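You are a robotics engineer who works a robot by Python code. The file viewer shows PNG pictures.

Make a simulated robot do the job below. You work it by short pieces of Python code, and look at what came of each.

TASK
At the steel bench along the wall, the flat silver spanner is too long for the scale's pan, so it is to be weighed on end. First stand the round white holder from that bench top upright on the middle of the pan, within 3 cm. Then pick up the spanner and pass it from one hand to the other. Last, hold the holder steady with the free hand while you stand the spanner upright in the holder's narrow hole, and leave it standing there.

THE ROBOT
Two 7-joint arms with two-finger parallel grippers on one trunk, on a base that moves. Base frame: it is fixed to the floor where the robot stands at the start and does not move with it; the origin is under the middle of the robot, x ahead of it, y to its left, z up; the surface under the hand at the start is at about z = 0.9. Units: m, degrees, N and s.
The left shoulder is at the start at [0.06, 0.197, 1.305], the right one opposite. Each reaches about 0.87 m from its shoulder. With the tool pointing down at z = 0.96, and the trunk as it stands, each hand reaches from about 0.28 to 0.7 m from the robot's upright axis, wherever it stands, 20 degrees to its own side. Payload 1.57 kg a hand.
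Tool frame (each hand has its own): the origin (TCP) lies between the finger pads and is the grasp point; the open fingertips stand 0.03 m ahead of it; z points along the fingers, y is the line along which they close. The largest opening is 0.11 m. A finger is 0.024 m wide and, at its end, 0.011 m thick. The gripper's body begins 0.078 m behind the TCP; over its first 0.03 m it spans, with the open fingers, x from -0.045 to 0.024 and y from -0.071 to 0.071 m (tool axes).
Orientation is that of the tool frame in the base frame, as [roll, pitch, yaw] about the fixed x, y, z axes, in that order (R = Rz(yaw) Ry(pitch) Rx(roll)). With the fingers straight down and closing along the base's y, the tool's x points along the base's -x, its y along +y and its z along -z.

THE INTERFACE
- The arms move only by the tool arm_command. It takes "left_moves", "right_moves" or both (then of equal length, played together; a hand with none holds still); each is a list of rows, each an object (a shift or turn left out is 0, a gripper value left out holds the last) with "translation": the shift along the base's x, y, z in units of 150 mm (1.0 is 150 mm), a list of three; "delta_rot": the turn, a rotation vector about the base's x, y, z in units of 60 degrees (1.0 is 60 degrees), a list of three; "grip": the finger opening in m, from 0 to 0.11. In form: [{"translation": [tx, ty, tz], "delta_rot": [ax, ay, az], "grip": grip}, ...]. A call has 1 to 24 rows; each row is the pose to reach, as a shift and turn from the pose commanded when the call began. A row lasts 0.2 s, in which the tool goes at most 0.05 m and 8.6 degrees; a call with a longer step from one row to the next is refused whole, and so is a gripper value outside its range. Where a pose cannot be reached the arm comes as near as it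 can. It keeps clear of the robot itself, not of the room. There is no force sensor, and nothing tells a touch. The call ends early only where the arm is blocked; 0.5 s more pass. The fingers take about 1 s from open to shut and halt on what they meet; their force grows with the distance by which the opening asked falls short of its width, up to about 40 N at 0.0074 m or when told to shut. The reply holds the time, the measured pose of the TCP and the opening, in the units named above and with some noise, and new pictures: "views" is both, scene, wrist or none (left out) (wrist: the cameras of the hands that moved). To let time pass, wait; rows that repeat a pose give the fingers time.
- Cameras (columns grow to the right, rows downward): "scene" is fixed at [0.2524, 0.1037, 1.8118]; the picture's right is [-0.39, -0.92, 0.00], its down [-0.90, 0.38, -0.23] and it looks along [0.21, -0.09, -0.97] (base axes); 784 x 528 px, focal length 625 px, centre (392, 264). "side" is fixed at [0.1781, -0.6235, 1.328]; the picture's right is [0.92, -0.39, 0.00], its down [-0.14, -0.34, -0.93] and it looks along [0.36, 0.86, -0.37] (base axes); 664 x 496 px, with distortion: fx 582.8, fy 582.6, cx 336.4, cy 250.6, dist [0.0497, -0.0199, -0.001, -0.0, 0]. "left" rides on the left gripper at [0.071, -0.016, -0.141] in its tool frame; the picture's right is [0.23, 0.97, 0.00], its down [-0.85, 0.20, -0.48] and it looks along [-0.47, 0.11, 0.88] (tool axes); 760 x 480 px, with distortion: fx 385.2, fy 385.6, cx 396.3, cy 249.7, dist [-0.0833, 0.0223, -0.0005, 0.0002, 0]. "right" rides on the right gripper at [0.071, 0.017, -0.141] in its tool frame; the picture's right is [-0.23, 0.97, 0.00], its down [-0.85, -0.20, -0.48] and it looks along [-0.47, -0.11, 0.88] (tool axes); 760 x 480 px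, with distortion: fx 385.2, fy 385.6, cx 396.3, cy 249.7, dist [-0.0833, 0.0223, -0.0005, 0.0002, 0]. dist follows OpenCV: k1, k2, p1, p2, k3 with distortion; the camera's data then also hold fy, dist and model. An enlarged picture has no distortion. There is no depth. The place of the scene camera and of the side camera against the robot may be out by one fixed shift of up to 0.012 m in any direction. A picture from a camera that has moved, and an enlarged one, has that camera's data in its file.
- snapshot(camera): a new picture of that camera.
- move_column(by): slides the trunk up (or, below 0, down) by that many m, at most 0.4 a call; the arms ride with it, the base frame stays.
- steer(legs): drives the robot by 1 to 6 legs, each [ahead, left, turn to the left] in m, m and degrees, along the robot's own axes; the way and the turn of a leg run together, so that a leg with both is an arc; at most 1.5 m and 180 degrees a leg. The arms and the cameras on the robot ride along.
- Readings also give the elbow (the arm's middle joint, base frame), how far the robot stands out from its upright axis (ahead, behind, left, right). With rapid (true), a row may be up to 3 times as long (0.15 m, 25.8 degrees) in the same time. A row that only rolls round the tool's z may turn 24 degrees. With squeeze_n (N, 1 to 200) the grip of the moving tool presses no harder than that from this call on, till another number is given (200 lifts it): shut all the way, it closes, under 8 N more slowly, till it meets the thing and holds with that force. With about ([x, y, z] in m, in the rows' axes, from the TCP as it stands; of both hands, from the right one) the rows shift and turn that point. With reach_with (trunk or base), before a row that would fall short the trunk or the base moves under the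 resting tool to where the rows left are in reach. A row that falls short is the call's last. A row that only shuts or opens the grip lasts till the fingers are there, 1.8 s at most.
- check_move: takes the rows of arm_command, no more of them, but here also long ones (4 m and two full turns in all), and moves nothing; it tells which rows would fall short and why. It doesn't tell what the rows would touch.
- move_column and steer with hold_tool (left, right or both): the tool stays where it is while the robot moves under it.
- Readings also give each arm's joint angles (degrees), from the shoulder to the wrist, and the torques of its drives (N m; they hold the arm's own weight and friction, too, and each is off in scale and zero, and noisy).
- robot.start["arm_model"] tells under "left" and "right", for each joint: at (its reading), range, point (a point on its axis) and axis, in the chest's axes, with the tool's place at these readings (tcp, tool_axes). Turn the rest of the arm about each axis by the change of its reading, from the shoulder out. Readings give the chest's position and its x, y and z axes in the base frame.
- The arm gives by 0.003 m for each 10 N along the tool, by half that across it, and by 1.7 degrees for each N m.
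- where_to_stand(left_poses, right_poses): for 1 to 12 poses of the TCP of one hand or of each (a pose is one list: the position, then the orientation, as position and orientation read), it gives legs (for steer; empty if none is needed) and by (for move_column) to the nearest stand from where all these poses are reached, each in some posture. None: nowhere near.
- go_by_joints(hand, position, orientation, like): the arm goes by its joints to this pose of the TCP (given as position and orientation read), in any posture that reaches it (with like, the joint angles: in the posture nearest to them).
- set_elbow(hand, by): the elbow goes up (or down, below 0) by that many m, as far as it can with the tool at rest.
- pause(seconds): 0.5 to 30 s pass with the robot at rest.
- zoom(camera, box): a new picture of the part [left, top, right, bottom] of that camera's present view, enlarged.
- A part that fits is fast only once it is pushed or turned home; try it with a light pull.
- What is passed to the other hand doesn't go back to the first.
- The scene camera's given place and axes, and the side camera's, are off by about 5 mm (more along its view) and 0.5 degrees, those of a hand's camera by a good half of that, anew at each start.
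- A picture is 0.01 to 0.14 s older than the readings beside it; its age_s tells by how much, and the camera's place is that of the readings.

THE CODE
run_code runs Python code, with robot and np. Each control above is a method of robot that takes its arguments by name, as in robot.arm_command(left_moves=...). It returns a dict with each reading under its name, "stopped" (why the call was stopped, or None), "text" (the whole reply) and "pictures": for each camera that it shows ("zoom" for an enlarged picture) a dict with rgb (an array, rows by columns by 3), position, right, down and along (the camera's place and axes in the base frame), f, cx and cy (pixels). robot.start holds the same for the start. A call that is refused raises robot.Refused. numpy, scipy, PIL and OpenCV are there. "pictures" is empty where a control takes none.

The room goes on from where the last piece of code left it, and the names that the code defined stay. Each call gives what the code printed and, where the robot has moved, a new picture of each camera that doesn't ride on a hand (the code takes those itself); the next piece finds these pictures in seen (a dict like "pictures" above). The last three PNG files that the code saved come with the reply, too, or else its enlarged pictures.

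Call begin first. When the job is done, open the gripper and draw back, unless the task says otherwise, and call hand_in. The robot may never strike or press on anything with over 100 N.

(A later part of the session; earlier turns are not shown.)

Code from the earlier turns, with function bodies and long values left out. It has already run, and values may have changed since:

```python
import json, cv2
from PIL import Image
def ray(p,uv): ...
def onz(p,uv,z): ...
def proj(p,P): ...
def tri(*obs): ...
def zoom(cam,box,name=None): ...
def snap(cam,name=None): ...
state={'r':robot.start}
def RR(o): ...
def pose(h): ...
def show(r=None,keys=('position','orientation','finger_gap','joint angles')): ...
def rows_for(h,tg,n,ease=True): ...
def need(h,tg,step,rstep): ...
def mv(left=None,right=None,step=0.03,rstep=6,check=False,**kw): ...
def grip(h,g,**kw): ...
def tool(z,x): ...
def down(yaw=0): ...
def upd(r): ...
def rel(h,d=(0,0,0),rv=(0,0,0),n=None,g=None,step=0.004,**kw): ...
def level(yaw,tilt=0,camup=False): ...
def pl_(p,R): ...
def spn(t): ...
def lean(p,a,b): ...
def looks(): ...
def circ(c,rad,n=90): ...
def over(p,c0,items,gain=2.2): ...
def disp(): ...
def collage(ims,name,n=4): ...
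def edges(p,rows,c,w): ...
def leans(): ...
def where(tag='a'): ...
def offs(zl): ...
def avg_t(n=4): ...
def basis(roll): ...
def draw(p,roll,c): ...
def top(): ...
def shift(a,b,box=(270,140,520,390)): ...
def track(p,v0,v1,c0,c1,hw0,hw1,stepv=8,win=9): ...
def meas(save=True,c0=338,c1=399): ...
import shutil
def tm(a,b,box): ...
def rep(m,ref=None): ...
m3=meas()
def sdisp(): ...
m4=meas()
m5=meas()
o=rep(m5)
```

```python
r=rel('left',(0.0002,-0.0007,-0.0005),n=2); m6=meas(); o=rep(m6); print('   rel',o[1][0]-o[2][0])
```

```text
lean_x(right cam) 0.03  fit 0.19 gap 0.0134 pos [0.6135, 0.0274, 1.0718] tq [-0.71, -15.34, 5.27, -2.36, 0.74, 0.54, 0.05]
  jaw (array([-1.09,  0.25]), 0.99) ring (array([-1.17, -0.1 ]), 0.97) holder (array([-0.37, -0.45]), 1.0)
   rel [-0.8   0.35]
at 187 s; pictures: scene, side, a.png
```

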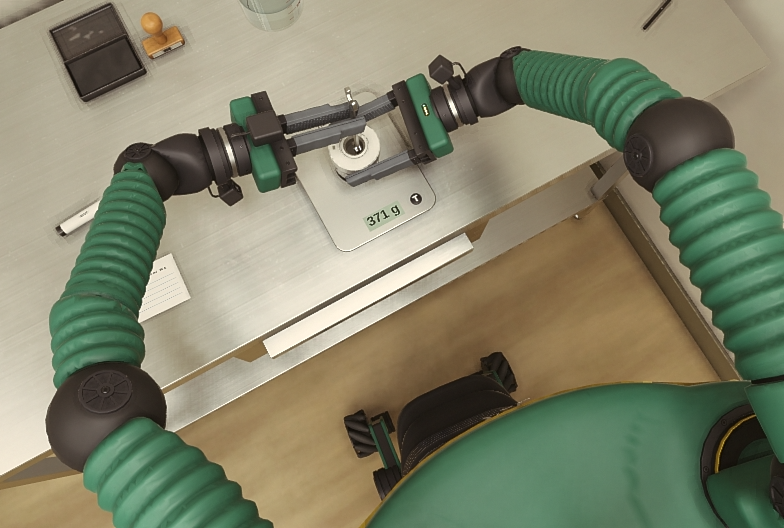

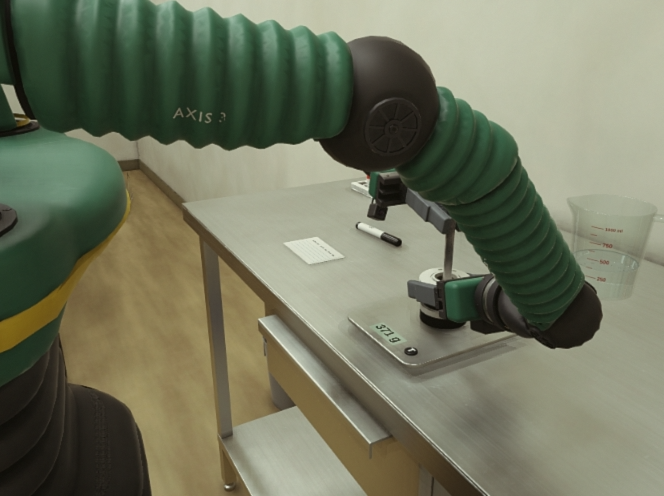

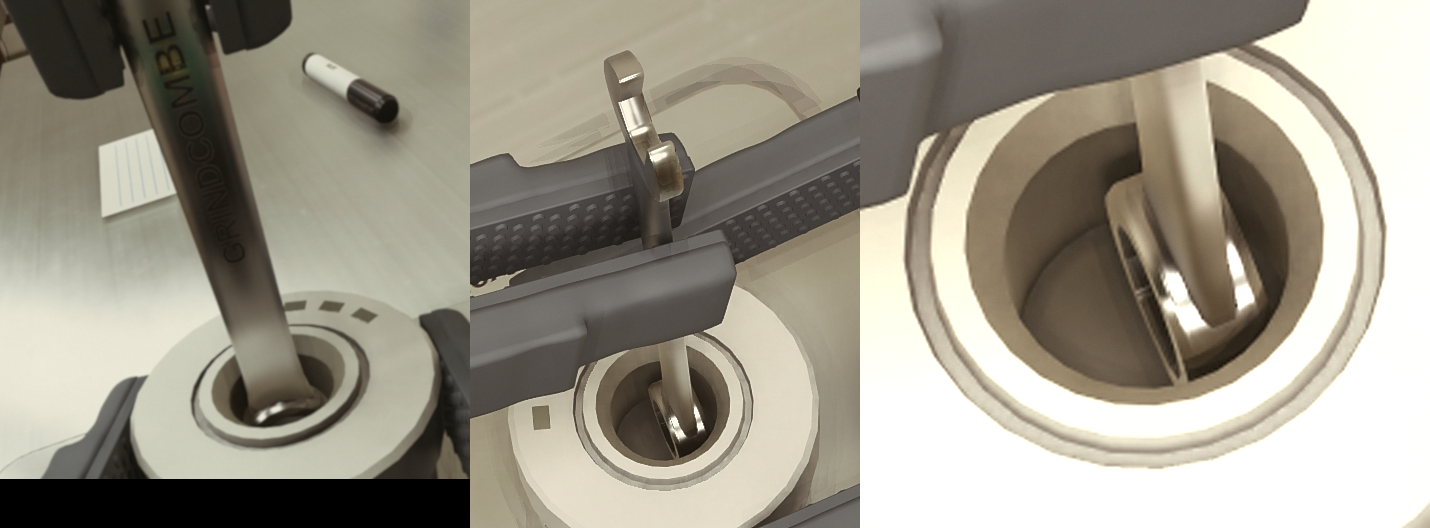

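```python
r=rel('left',(0.0,-0.0006,0.0),n=2); m7=meas(); o=rep(m7); print('   rel',o[1][0]-o[2][0])
Jp=onz(m6['zsc'],(373,126),0.9718+0.1485); Rp_=onz(m6['zh'],(435,272),0.9718); print(Jp,Rp_,np.degrees((Jp-Rp_)[:2]/0.1485))
zs=zoom('side',[425,205,475,290],'b')
```

```text
lean_x(right cam) 0.24  fit 0.16 gap 0.0134 pos [0.615, 0.0277, 1.0719] tq [-1.23, -15.2, 5.41, -1.84, 0.66, 0.2, -0.1]
  jaw (array([-0.57, -0.14]), 0.98) ring (array([-1.03, -0.18]), 0.97) holder (array([-0.37, -0.46]), 1.0)
   rel [-0.66  0.28]
[0.6139 0.0057 1.1203] [0.6169 0.0056 0.9718] [-1.1476  0.0244]
at 188 s; pictures: scene, side, a.png, b.png
```

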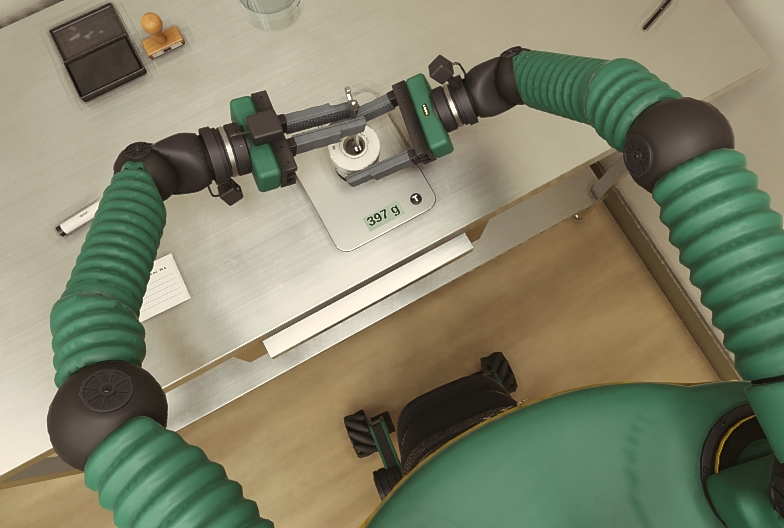

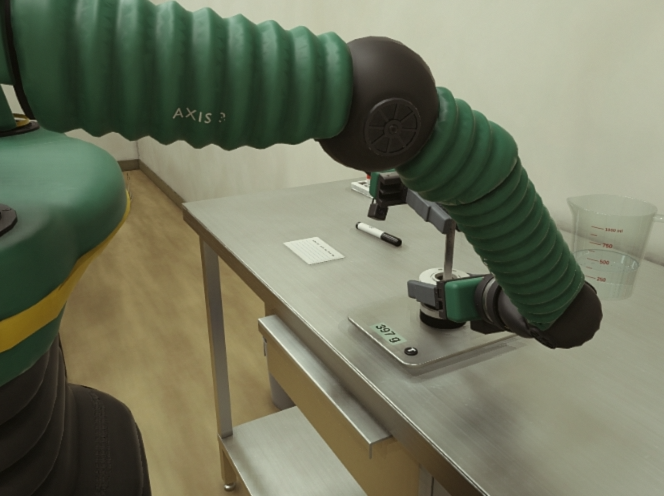

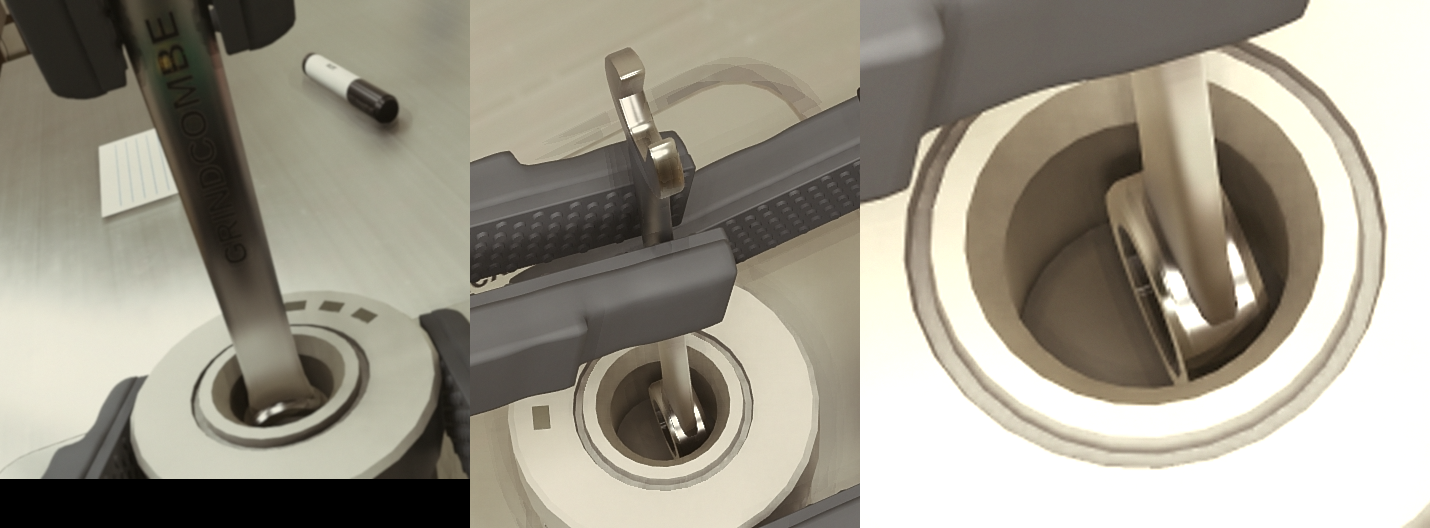

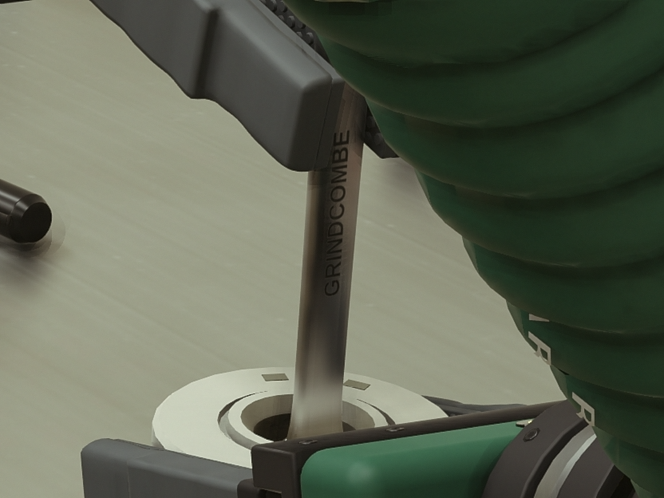

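```python
JB2=(200+(608-470),45,200+(652-470),125)
def jawpos(ref):
    z=zoom('scene',[322,78,386,166]); s,q=tm({'rgb':ref['rgb']},z,JB2); c=np.array([(JB2[0]+JB2[2])/2,(JB2[1]+JB2[3])/2])
    return 1000*(onz(z,c+s,1.125)-onz(ref,c,1.125))[:2],q,z
ref=m7['zsc']; fr=[]
r=grip('left',0.019); 
for i in range(8):
    d,q,z=jawpos(ref); fr.append(z['rgb'][:330,250:480]); print(state['r']['time'],np.round(d,2),round(q,2))
    if abs(d[1])>4 or q<0.6:
        r=grip('left',0.0); print('regrip',r['left_finger_gap']); break
    if i>=2: r=upd(robot.pause(seconds=0.5))
m8=meas(); o=rep(m8); print('   rel',o[1][0]-o[2][0]); collage(fr,'b',8)
```

```text
188.3 [-1.42 -0.07] 0.97
188.3 [-1.42 -0.07] 0.97
188.3 [-1.42 -0.07] 0.97
188.8 [-3.18  0.02] 0.88
189.3 [-3.09  0.05] 0.87
189.8 [-3.15  0.04] 0.88
190.3 [-3.14  0.05] 0.88
190.9 [-3.16  0.05] 0.87
lean_x(right cam) -0.97  fit 0.14 gap 0.0192 pos [0.6146, 0.0278, 1.0707] tq [-0.05, -16.98, 5.81, -2.94, 1.14, 0.6, -0.04]
  jaw (array([-3.64, -0.08]), 0.86) ring (array([-1.14,  0.2 ]), 0.97) holder (array([-0.31, -0.13]), 1.0)
   rel [-0.83  0.33]
at 191 s; pictures: scene, side, a.png, b.png
```

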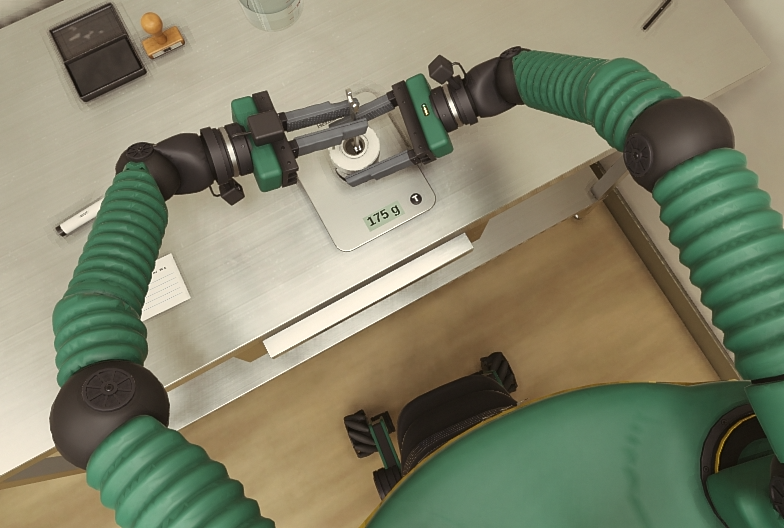

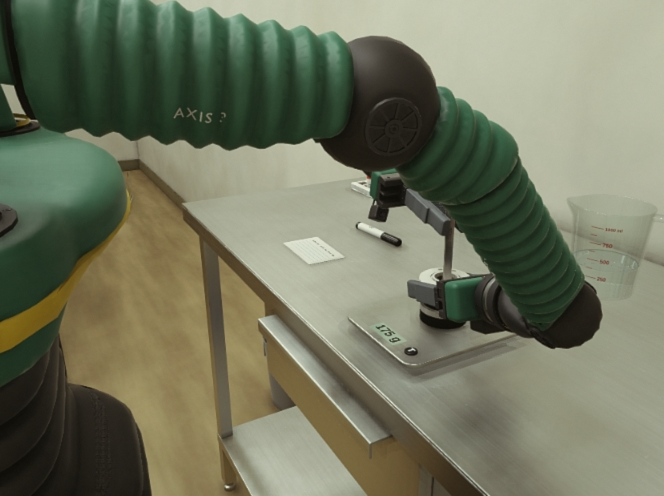

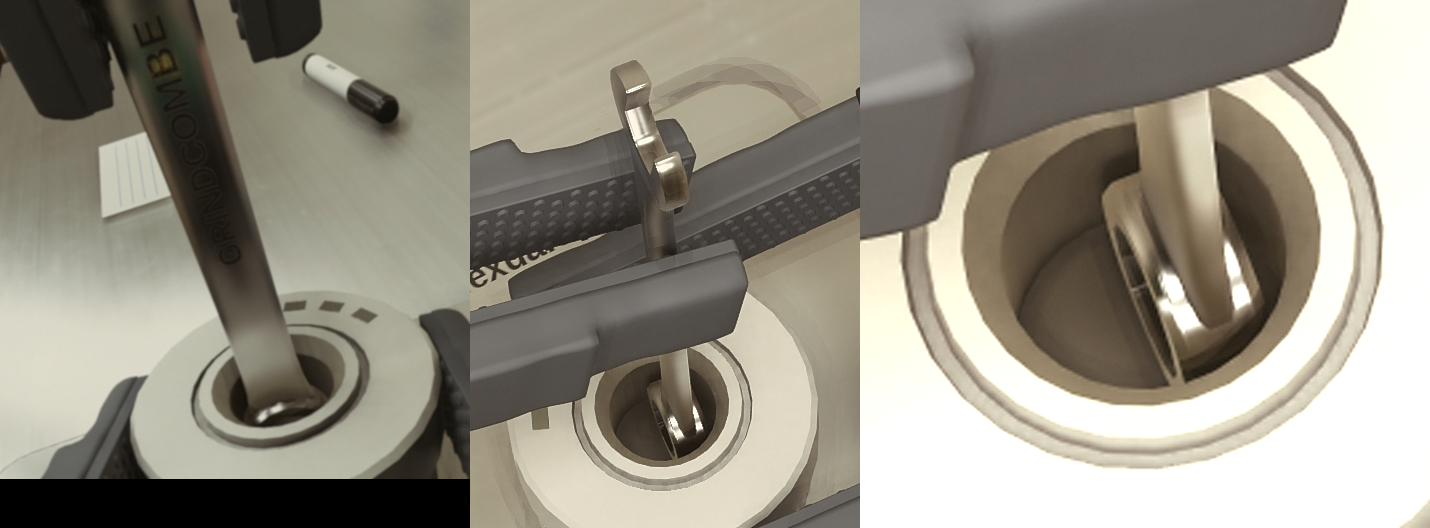

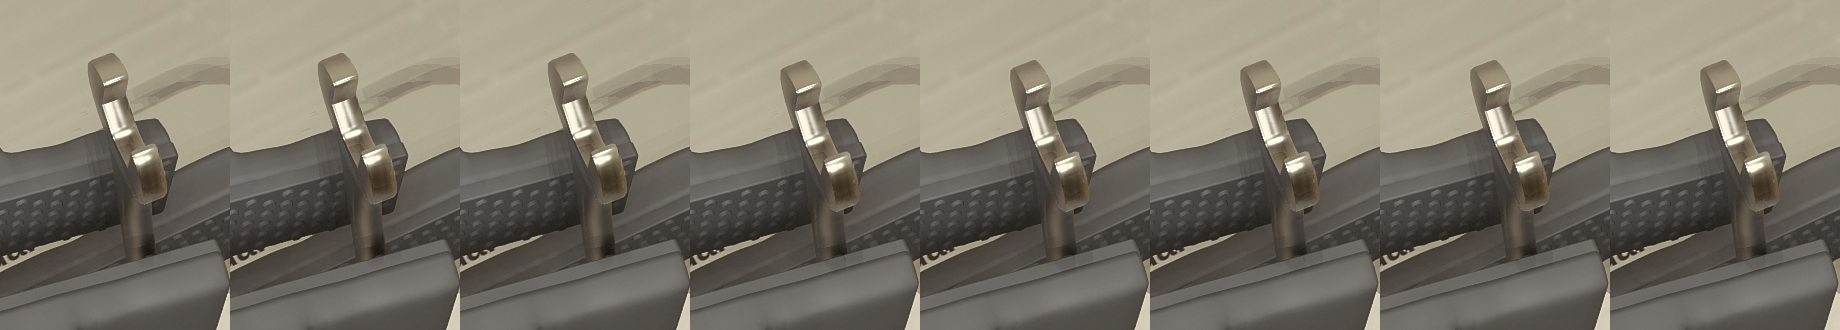

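```python
for i in range(3):
    r=upd(robot.pause(seconds=4)); m=meas(False); d,q,z=jawpos(m8['zsc']); print(r['time'],np.round(d,2),round(q,2))
zl=zoom('left',[345,150,455,330]); Image.fromarray(np.clip(zl['rgb']*2.2,0,255).astype(np.uint8)).save('a.png')
zq=zoom('scene',[338,100,366,128]); Image.fromarray(np.clip(zq['rgb']*1.6,0,255).astype(np.uint8)).save('b.png')
zq=zoom('right',[290,0,400,70]); Image.fromarray(np.clip(zq['rgb']*1.8,0,255).astype(np.uint8)).save('c.png')
```

```text
lean_x(right cam) -0.99  fit 0.13 gap 0.0192 pos [0.6146, 0.0279, 1.0707] tq [-0.12, -16.78, 6.26, -2.66, 1.14, 0.62, 0.01]
195.4 [0.01 0.02] 1.0
lean_x(right cam) -0.98  fit 0.14 gap 0.0192 pos [0.6146, 0.0278, 1.0707] tq [0.19, -17.13, 6.46, -2.23, 1.08, 0.63, 0.0]
199.4 [0. 0.] 1.0
lean_x(right cam) -0.99  fit 0.13 gap 0.0192 pos [0.6146, 0.0279, 1.0707] tq [0.09, -16.88, 6.24, -3.04, 1.12, 0.58, -0.01]
203.4 [0.01 0.02] 1.0
at 203 s; pictures: scene, side, a.png, b.png, c.png
```

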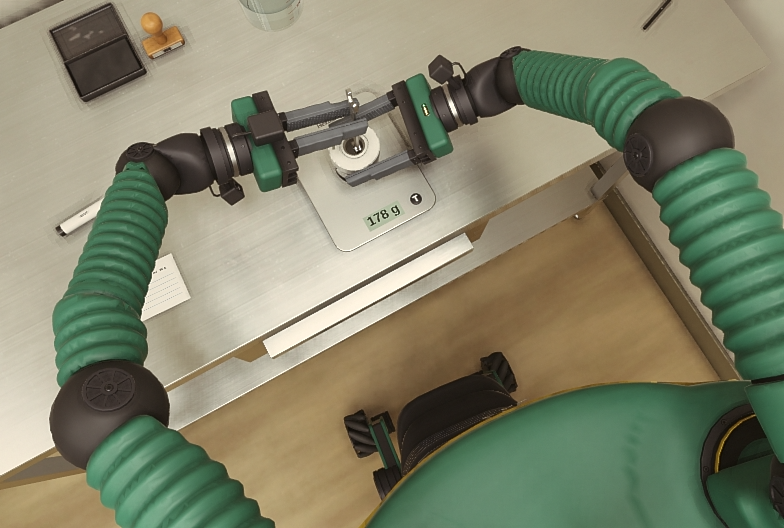

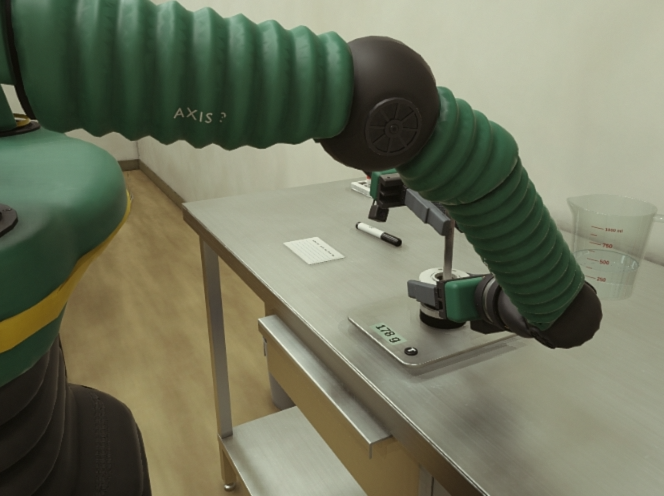

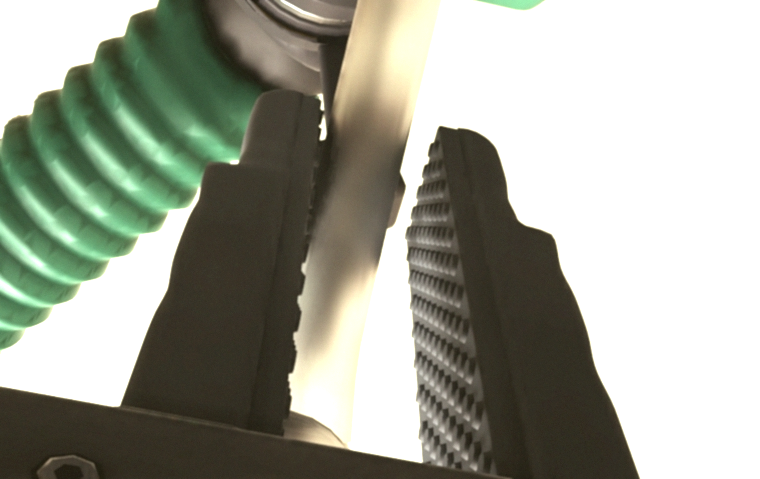

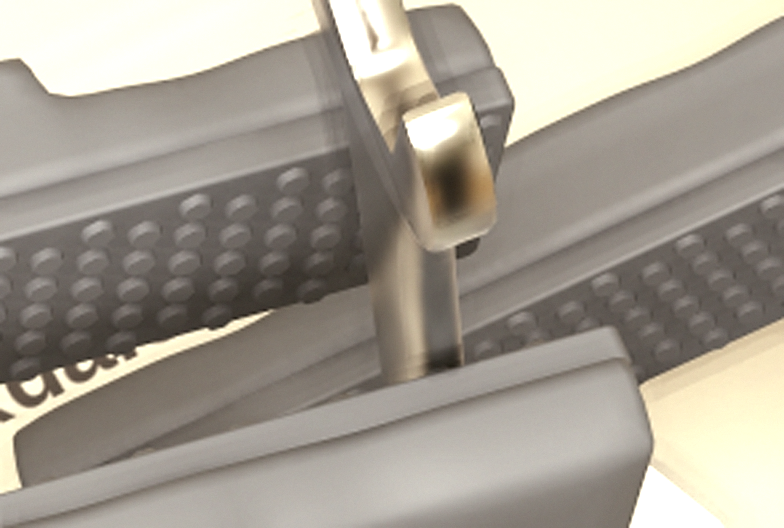

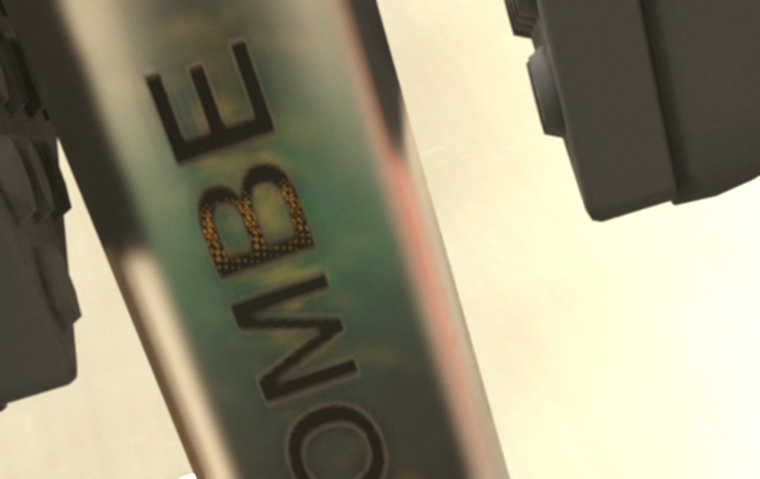

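```python
def watch(ref,n=6,lim=4):
    fr=[]
    for i in range(n):
        d,q,z=jawpos(ref); fr.append(z['rgb'][:330,250:480]); print(state['r']['time'],np.round(d,2),round(q,2))
        if abs(d[1])>lim or q<0.5:
            r=grip('left',0.0); print('regrip',r['left_finger_gap']); break
        upd(robot.pause(seconds=0.5))
    return fr
def fingers():
    zl=zoom('left',[345,150,455,330]); zq=zoom('right',[280,0,420,80])
    Image.fromarray(np.hstack([np.clip(zl['rgb']*1.5,0,255).astype(np.uint8)[:,150:620],np.clip(zq['rgb']*1.5,0,255).astype(np.uint8)])).save('b.png')
JB2=(200+(612-470),58,200+(658-470),138)
r=grip('left',0.0232); fr=watch(m8['zsc'])
m9=meas(); o=rep(m9); print('   rel',o[1][0]-o[2][0]); fingers()
```

```text
203.7 [-0.03 -0.  ] 0.92
204.2 [-1.03  0.14] 0.87
204.7 [-1.13  0.12] 0.87
205.2 [-1.21  0.1 ] 0.88
205.8 [-1.32  0.13] 0.88
206.3 [-1.39  0.12] 0.88
lean_x(right cam) -1.55  fit 0.20 gap 0.0235 pos [0.615, 0.0278, 1.0709] tq [0.2, -16.98, 6.01, -2.42, 1.09, 0.6, 0.01]
  jaw (array([-5.13,  0.03]), 0.79) ring (array([-1.13,  0.25]), 0.95) holder (array([-0.29, -0.16]), 1.0)
   rel [-0.84  0.41]
at 207 s; pictures: scene, side, a.png, b.png
```

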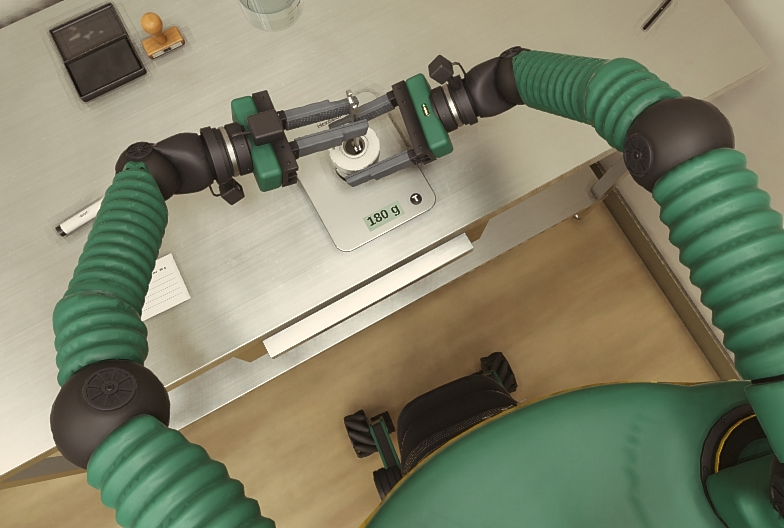

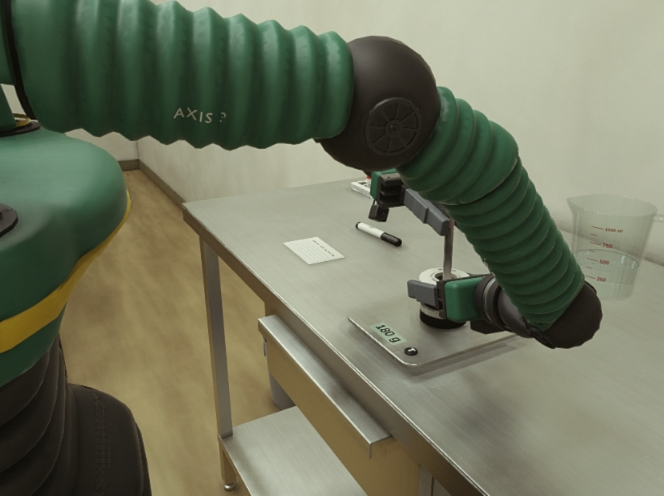

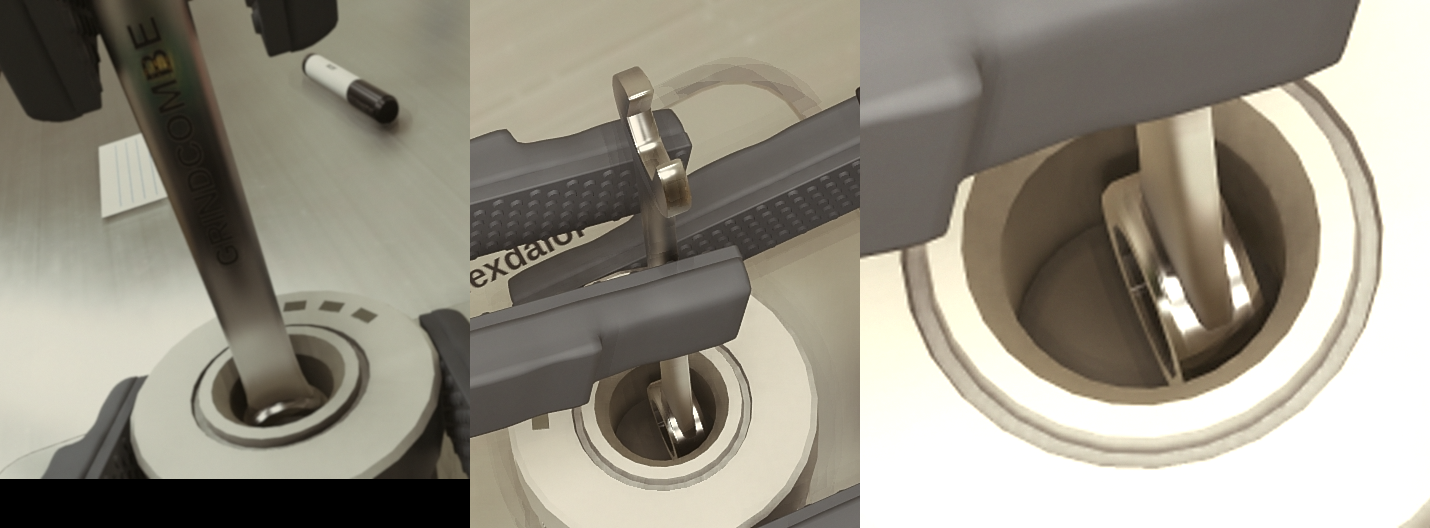

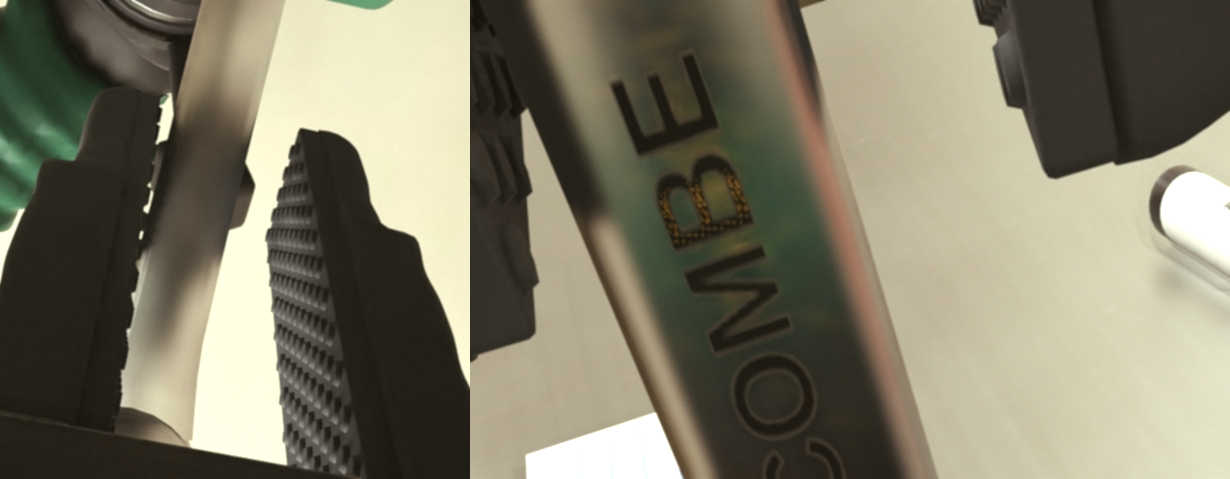

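```python
def lean_now(prev=[None]):
    zr=zoom('right',[230,0,500,270]); g=zr['rgb'].astype(float).mean(2); best=None
    cands=[(a,b) for a in range(-48,49,6) for b in (-6,0,6)]
    gs=cv2.GaussianBlur(g,(0,0),1.0); D=np.gradient(gs,axis=1); vs=np.arange(150,290,6)
    for a,b in cands:
        E=[]
        for v in vs:
            f=(v-150)/140; cu=355+a+(399+b+a//3-355-a)*f; hw=40-9*f; row=[v]
            for u0,sg in ((cu-hw,-1),(cu+hw,1)):
                lo=int(u0-7); s=sg*D[v,lo:lo+15]; k=min(max(int(np.argmax(s)),1),13); row.append(lo+k+0.5*(s[k-1]-s[k+1])/(s[k-1]-2*s[k]+s[k+1]-1e-9))
            E.append(row)
        E=np.array(E); k=np.polyfit(E[:,0],E[:,1:].mean(1),1); w=E[:,2]-E[:,1]
        sc=np.std(E[:,1:].mean(1)-np.polyval(k,E[:,0]))+np.std(w-np.polyval(np.polyfit(E[:,0],w,1),E[:,0]))
        if best is None or sc<best[0]: best=(sc,k)
    k=best[1]; n=lean(zr,(np.polyval(k,290),290),(np.polyval(k,150),150))
    return -np.degrees(n[2]/n[0]),best[0]
JB2=(200+(612-470),64,200+(658-470),144)
def log(ref,n,dt=1.0,lim=3.5):
    out=[]
    for i in range(n):
        d,q,z=jawpos(ref); lx,sc=lean_now(); out.append((state['r']['time'],d[0],d[1],q,lx,sc)); print(np.round(out[-1],2))
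        if abs(d[1])>lim or q<0.5:
            r=grip('left',0.0); print('regrip',r['left_finger_gap']); break
        upd(robot.pause(seconds=dt))
    return np.array(out)
C1=log(m9['zsc'],10)
```

```text
[206.8   -0.     0.     1.    -1.55   0.2 ]
[207.8   -0.2    0.02   0.98  -1.63   0.18]
[208.8   -0.49   0.01   0.97  -1.73   0.22]
[209.8   -0.75   0.04   0.95  -1.83   0.23]
[210.8   -0.83   0.     0.93  -1.85   0.22]
[211.8   -0.84  -0.04   0.94  -1.85   0.22]
[212.8   -0.84  -0.05   0.94  -1.86   0.21]
[213.8   -0.84  -0.05   0.94  -1.86   0.22]
[214.8   -0.84  -0.06   0.94  -1.85   0.22]
[215.8   -0.85  -0.06   0.94  -1.86   0.2 ]
at 217 s; pictures: scene, side, 509_zoom.png, 511_zoom.png, 512_zoom.png
```

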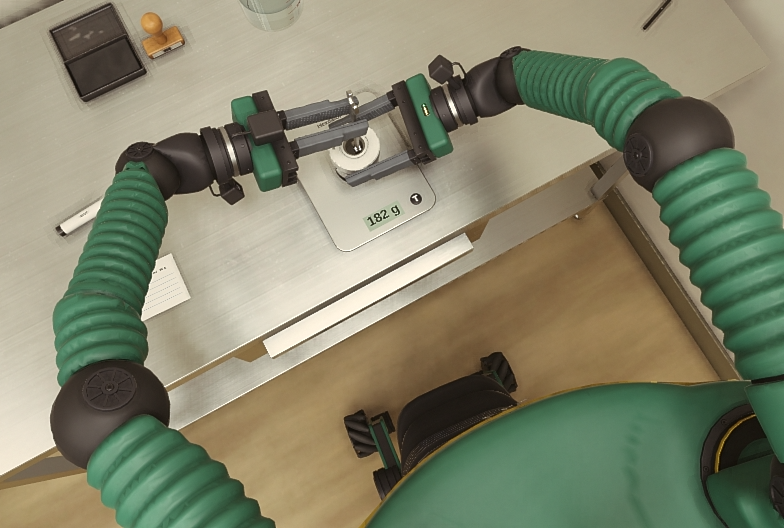

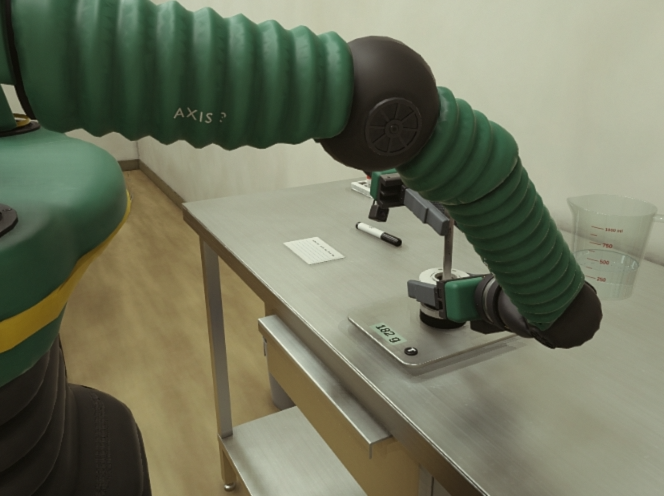

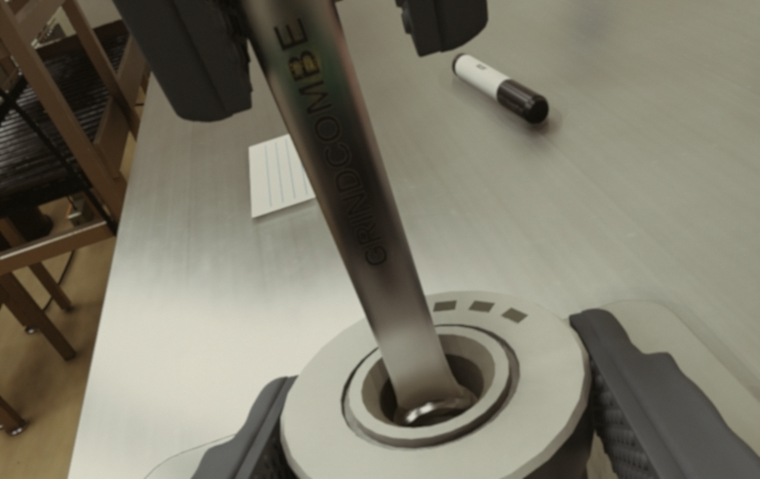

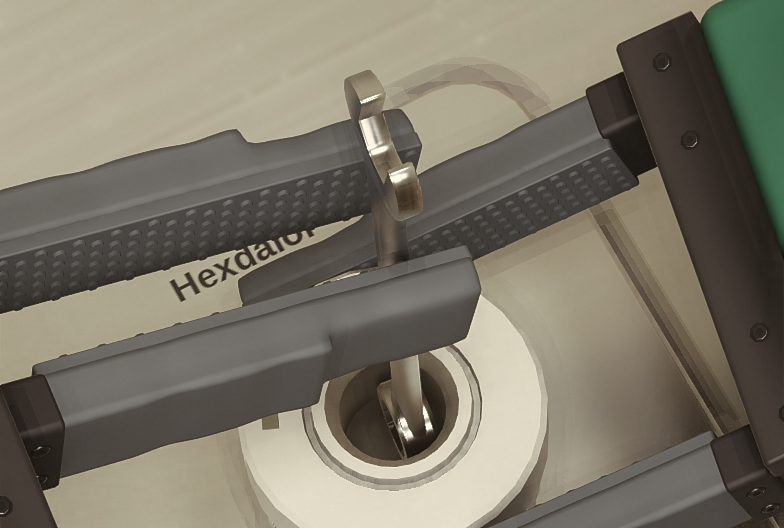

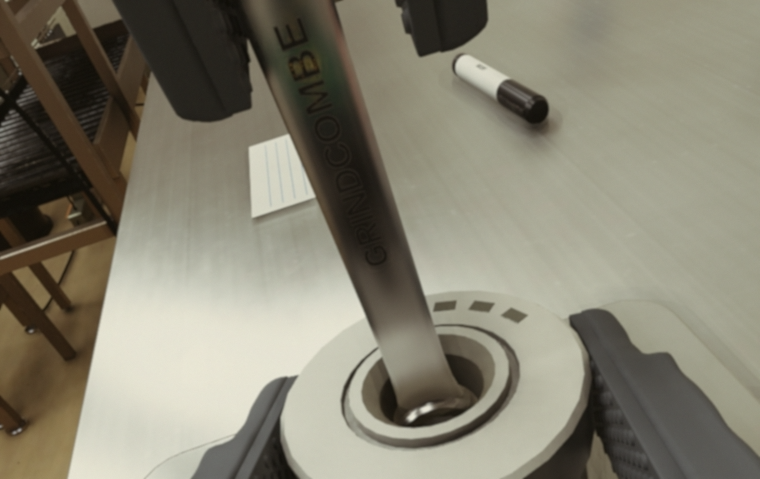

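```python
Z0=zoom('scene',[322,78,386,166]); FB=(300,285,490,360); HB2=(400,440,540,520)
JB2=(200+(612-470),66,200+(660-470),146)
def st():
    z=zoom('scene',[322,78,386,166]); res=[]
    for box,zz in ((JB2,1.125),(FB,1.07),(HB2,0.985)):
        s,q=tm(Z0,z,box); c=np.array([(box[0]+box[2])/2,(box[1]+box[3])/2]); res.append(1000*(onz(z,c+s,zz)-onz(Z0,c,zz))[:2])
        if box is JB2: qj=q
    lx,sc=lean_now()
    padlean=-1.855+np.degrees((res[1][0]-res[2][0])/109)
    print('t %.1f lean %.2f (fit %.2f) near-pad %.2f | jaw %s q %.2f finger %s holder %s'%(state['r']['time'],lx,sc,padlean,np.round(res[0],2),qj,np.round(res[1],2),np.round(res[2],2)))
    return lx,padlean,res,qj
def slow(d,n=6): 
    return rel('left',d,n=n)
st()
for k in range(4):
    slow((0.0009,0,0),n=6); lx,pd,res,q=st(); upd(robot.pause(seconds=1)); lx,pd,res,q=st()
    if abs(res[0][1])>4: grip('left',0.0); print('regrip'); break
    if lx>pd+0.3 or lx>0.2: break
m=meas(); fingers()
```

```text
t 216.8 lean -1.86 (fit 0.21) near-pad -1.86 | jaw [ 0. -0.] q 1.00 finger [-0. -0.] holder [0. 0.]
t 218.1 lean -1.50 (fit 0.20) near-pad -1.64 | jaw [ 0.89 -0.03] q 0.95 finger [0.42 0.03] holder [0. 0.]
t 219.1 lean -1.50 (fit 0.18) near-pad -1.43 | jaw [1.04 0.02] q 0.98 finger [ 0.82 -0.02] holder [0. 0.]
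t 220.6 lean -1.15 (fit 0.13) near-pad -1.40 | jaw [1.65 0.01] q 0.95 finger [0.87 0.13] holder [-0. -0.]
t 221.6 lean -1.12 (fit 0.14) near-pad -1.17 | jaw [ 2.12 -0.  ] q 0.95 finger [ 1.3  -0.01] holder [0. 0.]
t 223.0 lean -0.93 (fit 0.18) near-pad -1.11 | jaw [2.22 0.  ] q 0.94 finger [ 1.43 -0.09] holder [0. 0.]
t 224.0 lean -0.93 (fit 0.16) near-pad -0.87 | jaw [ 2.71 -0.  ] q 0.93 finger [ 1.88 -0.28] holder [0. 0.]
t 225.2 lean -0.74 (fit 0.17) near-pad -0.66 | jaw [ 3.28 -0.01] q 0.92 finger [ 2.27 -0.32] holder [0. 0.]
t 226.2 lean -0.75 (fit 0.16) near-pad -0.65 | jaw [ 3.28 -0.01] q 0.92 finger [ 2.29 -0.31] holder [0. 0.]
lean_x(right cam) -0.75  fit 0.16 gap 0.0235 pos [0.6174, 0.0265, 1.0709] tq [0.17, -17.41, 5.88, -3.02, 1.11, 0.66, 0.07]
at 226 s; pictures: scene, side, a.png, b.png
```

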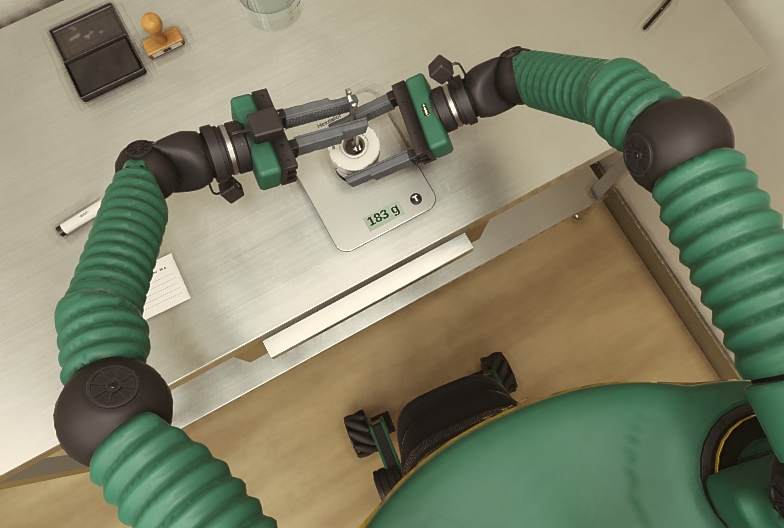

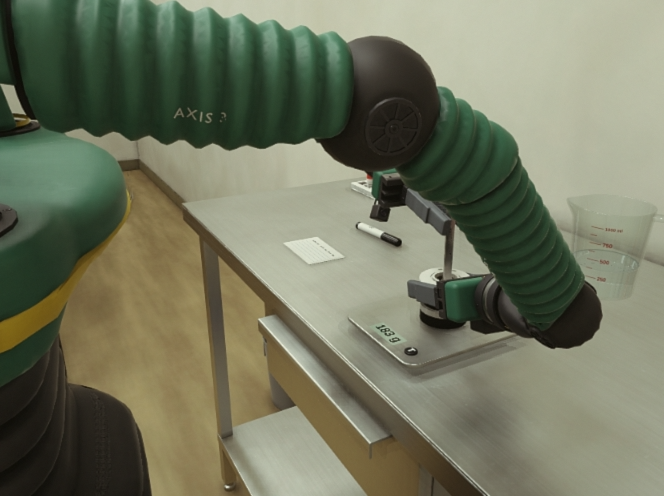

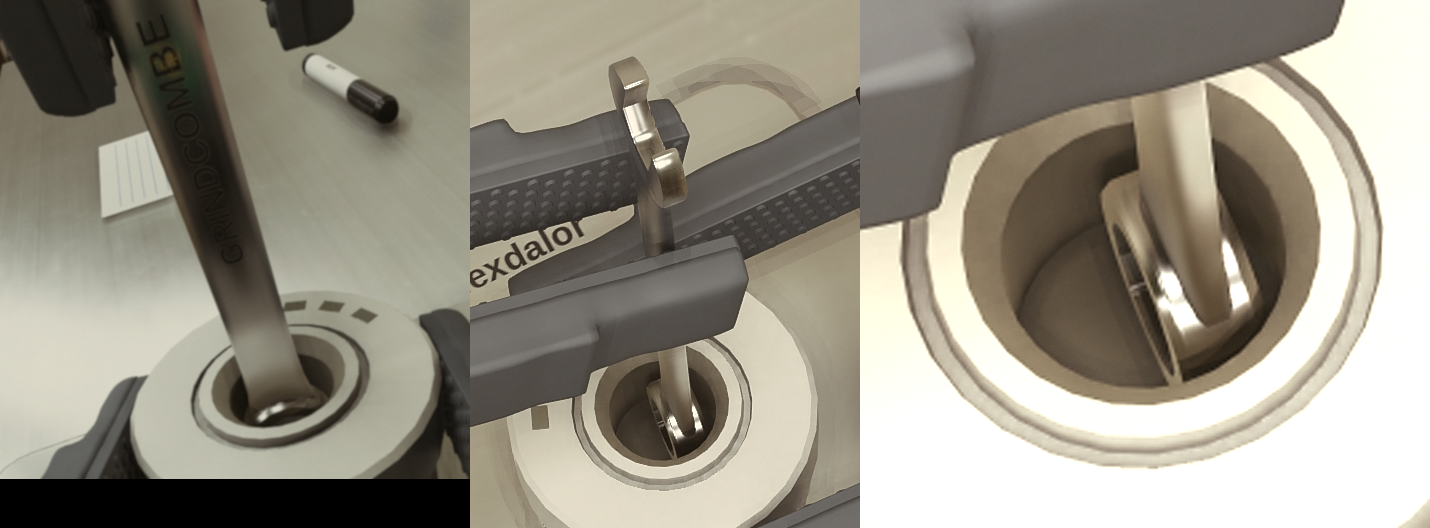

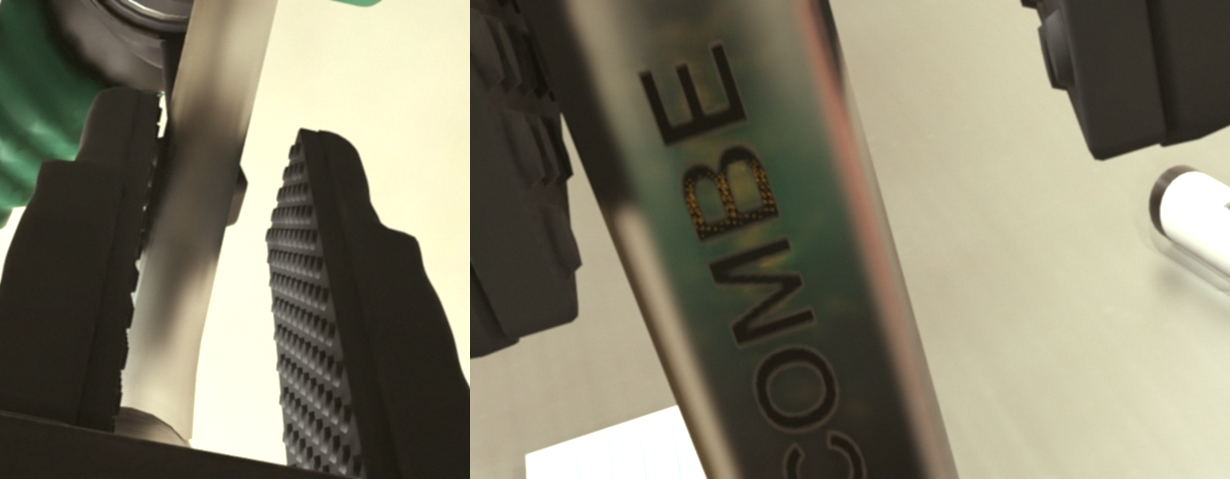

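```python
def nudge(push,back,n=6):
    rows=[{'translation':[push*i/n/0.15,0,0]} for i in range(1,n+1)]+[{'translation':[push/0.15,0,0]}]*2+[{'translation':[(push-back*i/n)/0.15,0,0]} for i in range(1,n+1)]
    return upd(robot.arm_command(left_moves=rows))
for k in range(2):
    slow((0.0006,0,0),n=6); upd(robot.pause(seconds=1)); lx,pd,res,q=st()
    if lx>pd+0.3: break
print('back off'); slow((-0.0008,0,0),n=6); upd(robot.pause(seconds=1)); st(); upd(robot.pause(seconds=2)); st()
```

```text
t 228.5 lean -0.00 (fit 0.16) near-pad 0.14 | jaw [ 5.46 -0.02] q 0.86 finger [ 3.81 -0.44] holder [0. 0.]
t 230.8 lean 1.04 (fit 0.15) near-pad 0.62 | jaw [ 8.63 -0.01] q 0.75 finger [4.72 0.41] holder [0.01 0.01]
back off
t 233.3 lean 1.08 (fit 0.16) near-pad 0.40 | jaw [ 8.78 -0.04] q 0.73 finger [ 4.29 -0.58] holder [0.   0.01]
t 235.3 lean 1.11 (fit 0.18) near-pad 0.40 | jaw [ 8.82 -0.01] q 0.73 finger [ 4.29 -0.59] holder [0.   0.01]
at 235 s; pictures: scene, side, 559_zoom.png, 561_zoom.png, 562_zoom.png
```

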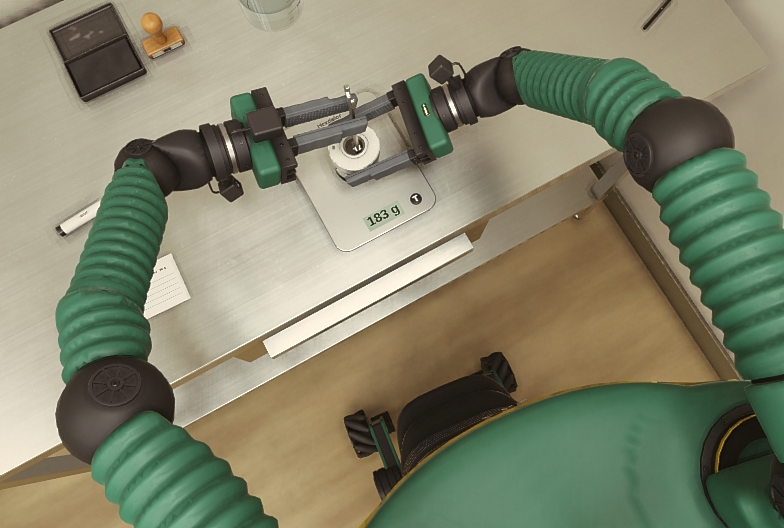

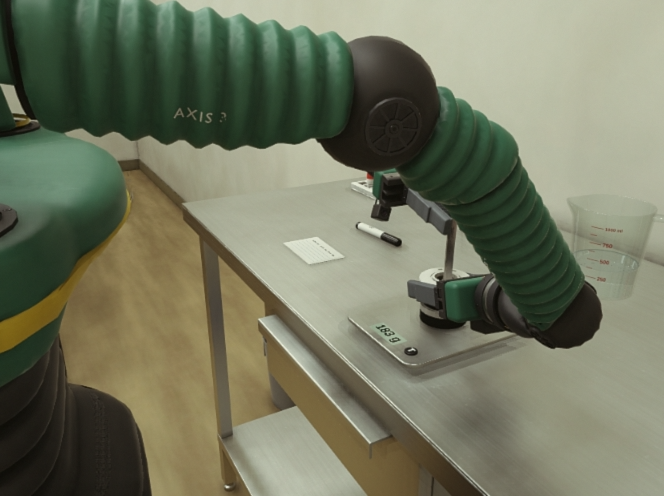

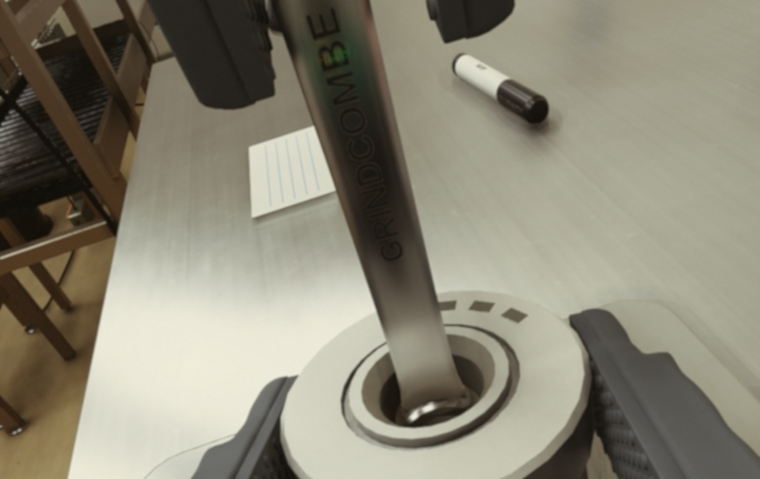

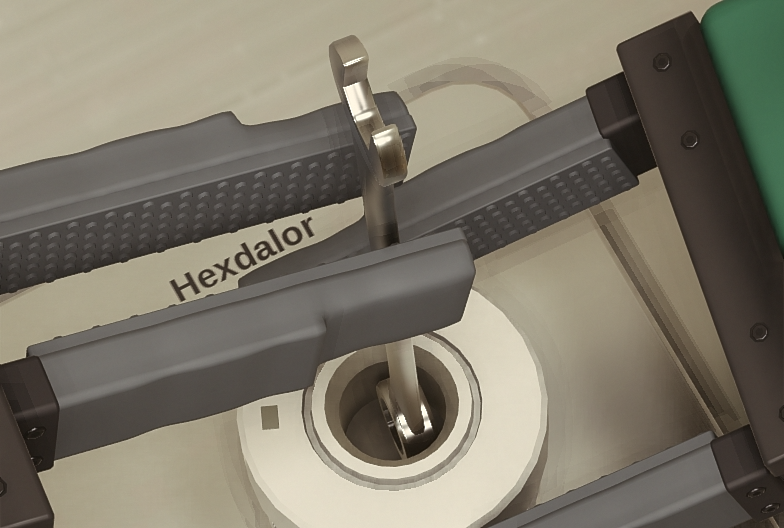

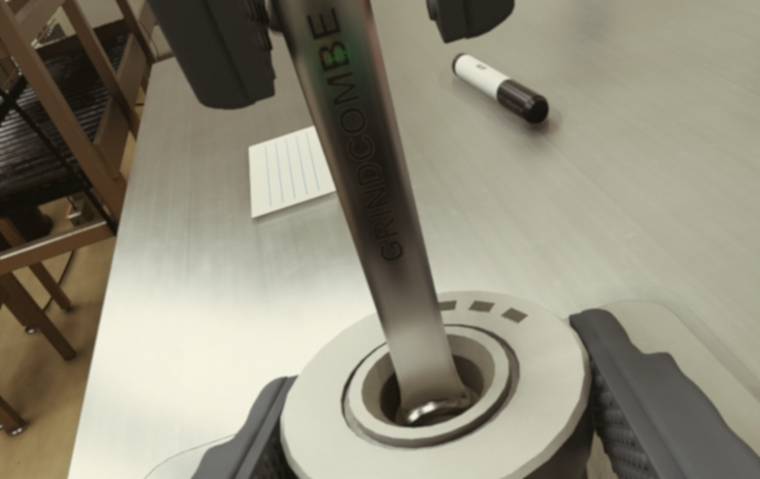

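```python
Z1=zoom('scene',[322,78,386,166]); JB2=(328,33,372,113)
C2=log(Z1,11,dt=3.0); m=meas(); fingers()
```

```text
[235.3    0.     0.     1.     1.11   0.18]
[238.3    0.13  -0.01   0.96   1.17   0.15]
[241.3    0.29   0.04   0.97   1.23   0.16]
[244.3    0.46   0.02   0.98   1.27   0.16]
[247.3    0.62   0.01   0.95   1.35   0.15]
[250.3    0.8    0.06   0.95   1.42   0.16]
[253.3    0.99   0.05   0.96   1.48   0.15]
[256.3    1.17   0.05   0.93   1.53   0.22]
[259.3    1.42   0.06   0.93   1.59   0.28]
[262.3    1.61   0.06   0.91   1.68   0.24]
[265.3    1.88   0.08   0.91   1.78   0.28]
lean_x(right cam) 1.87  fit 0.33 gap 0.0235 pos [0.6188, 0.0259, 1.0711] tq [0.28, -17.15, 6.11, -3.2, 1.12, 0.58, -0.05]
at 268 s; pictures: scene, side, a.png, b.png
```

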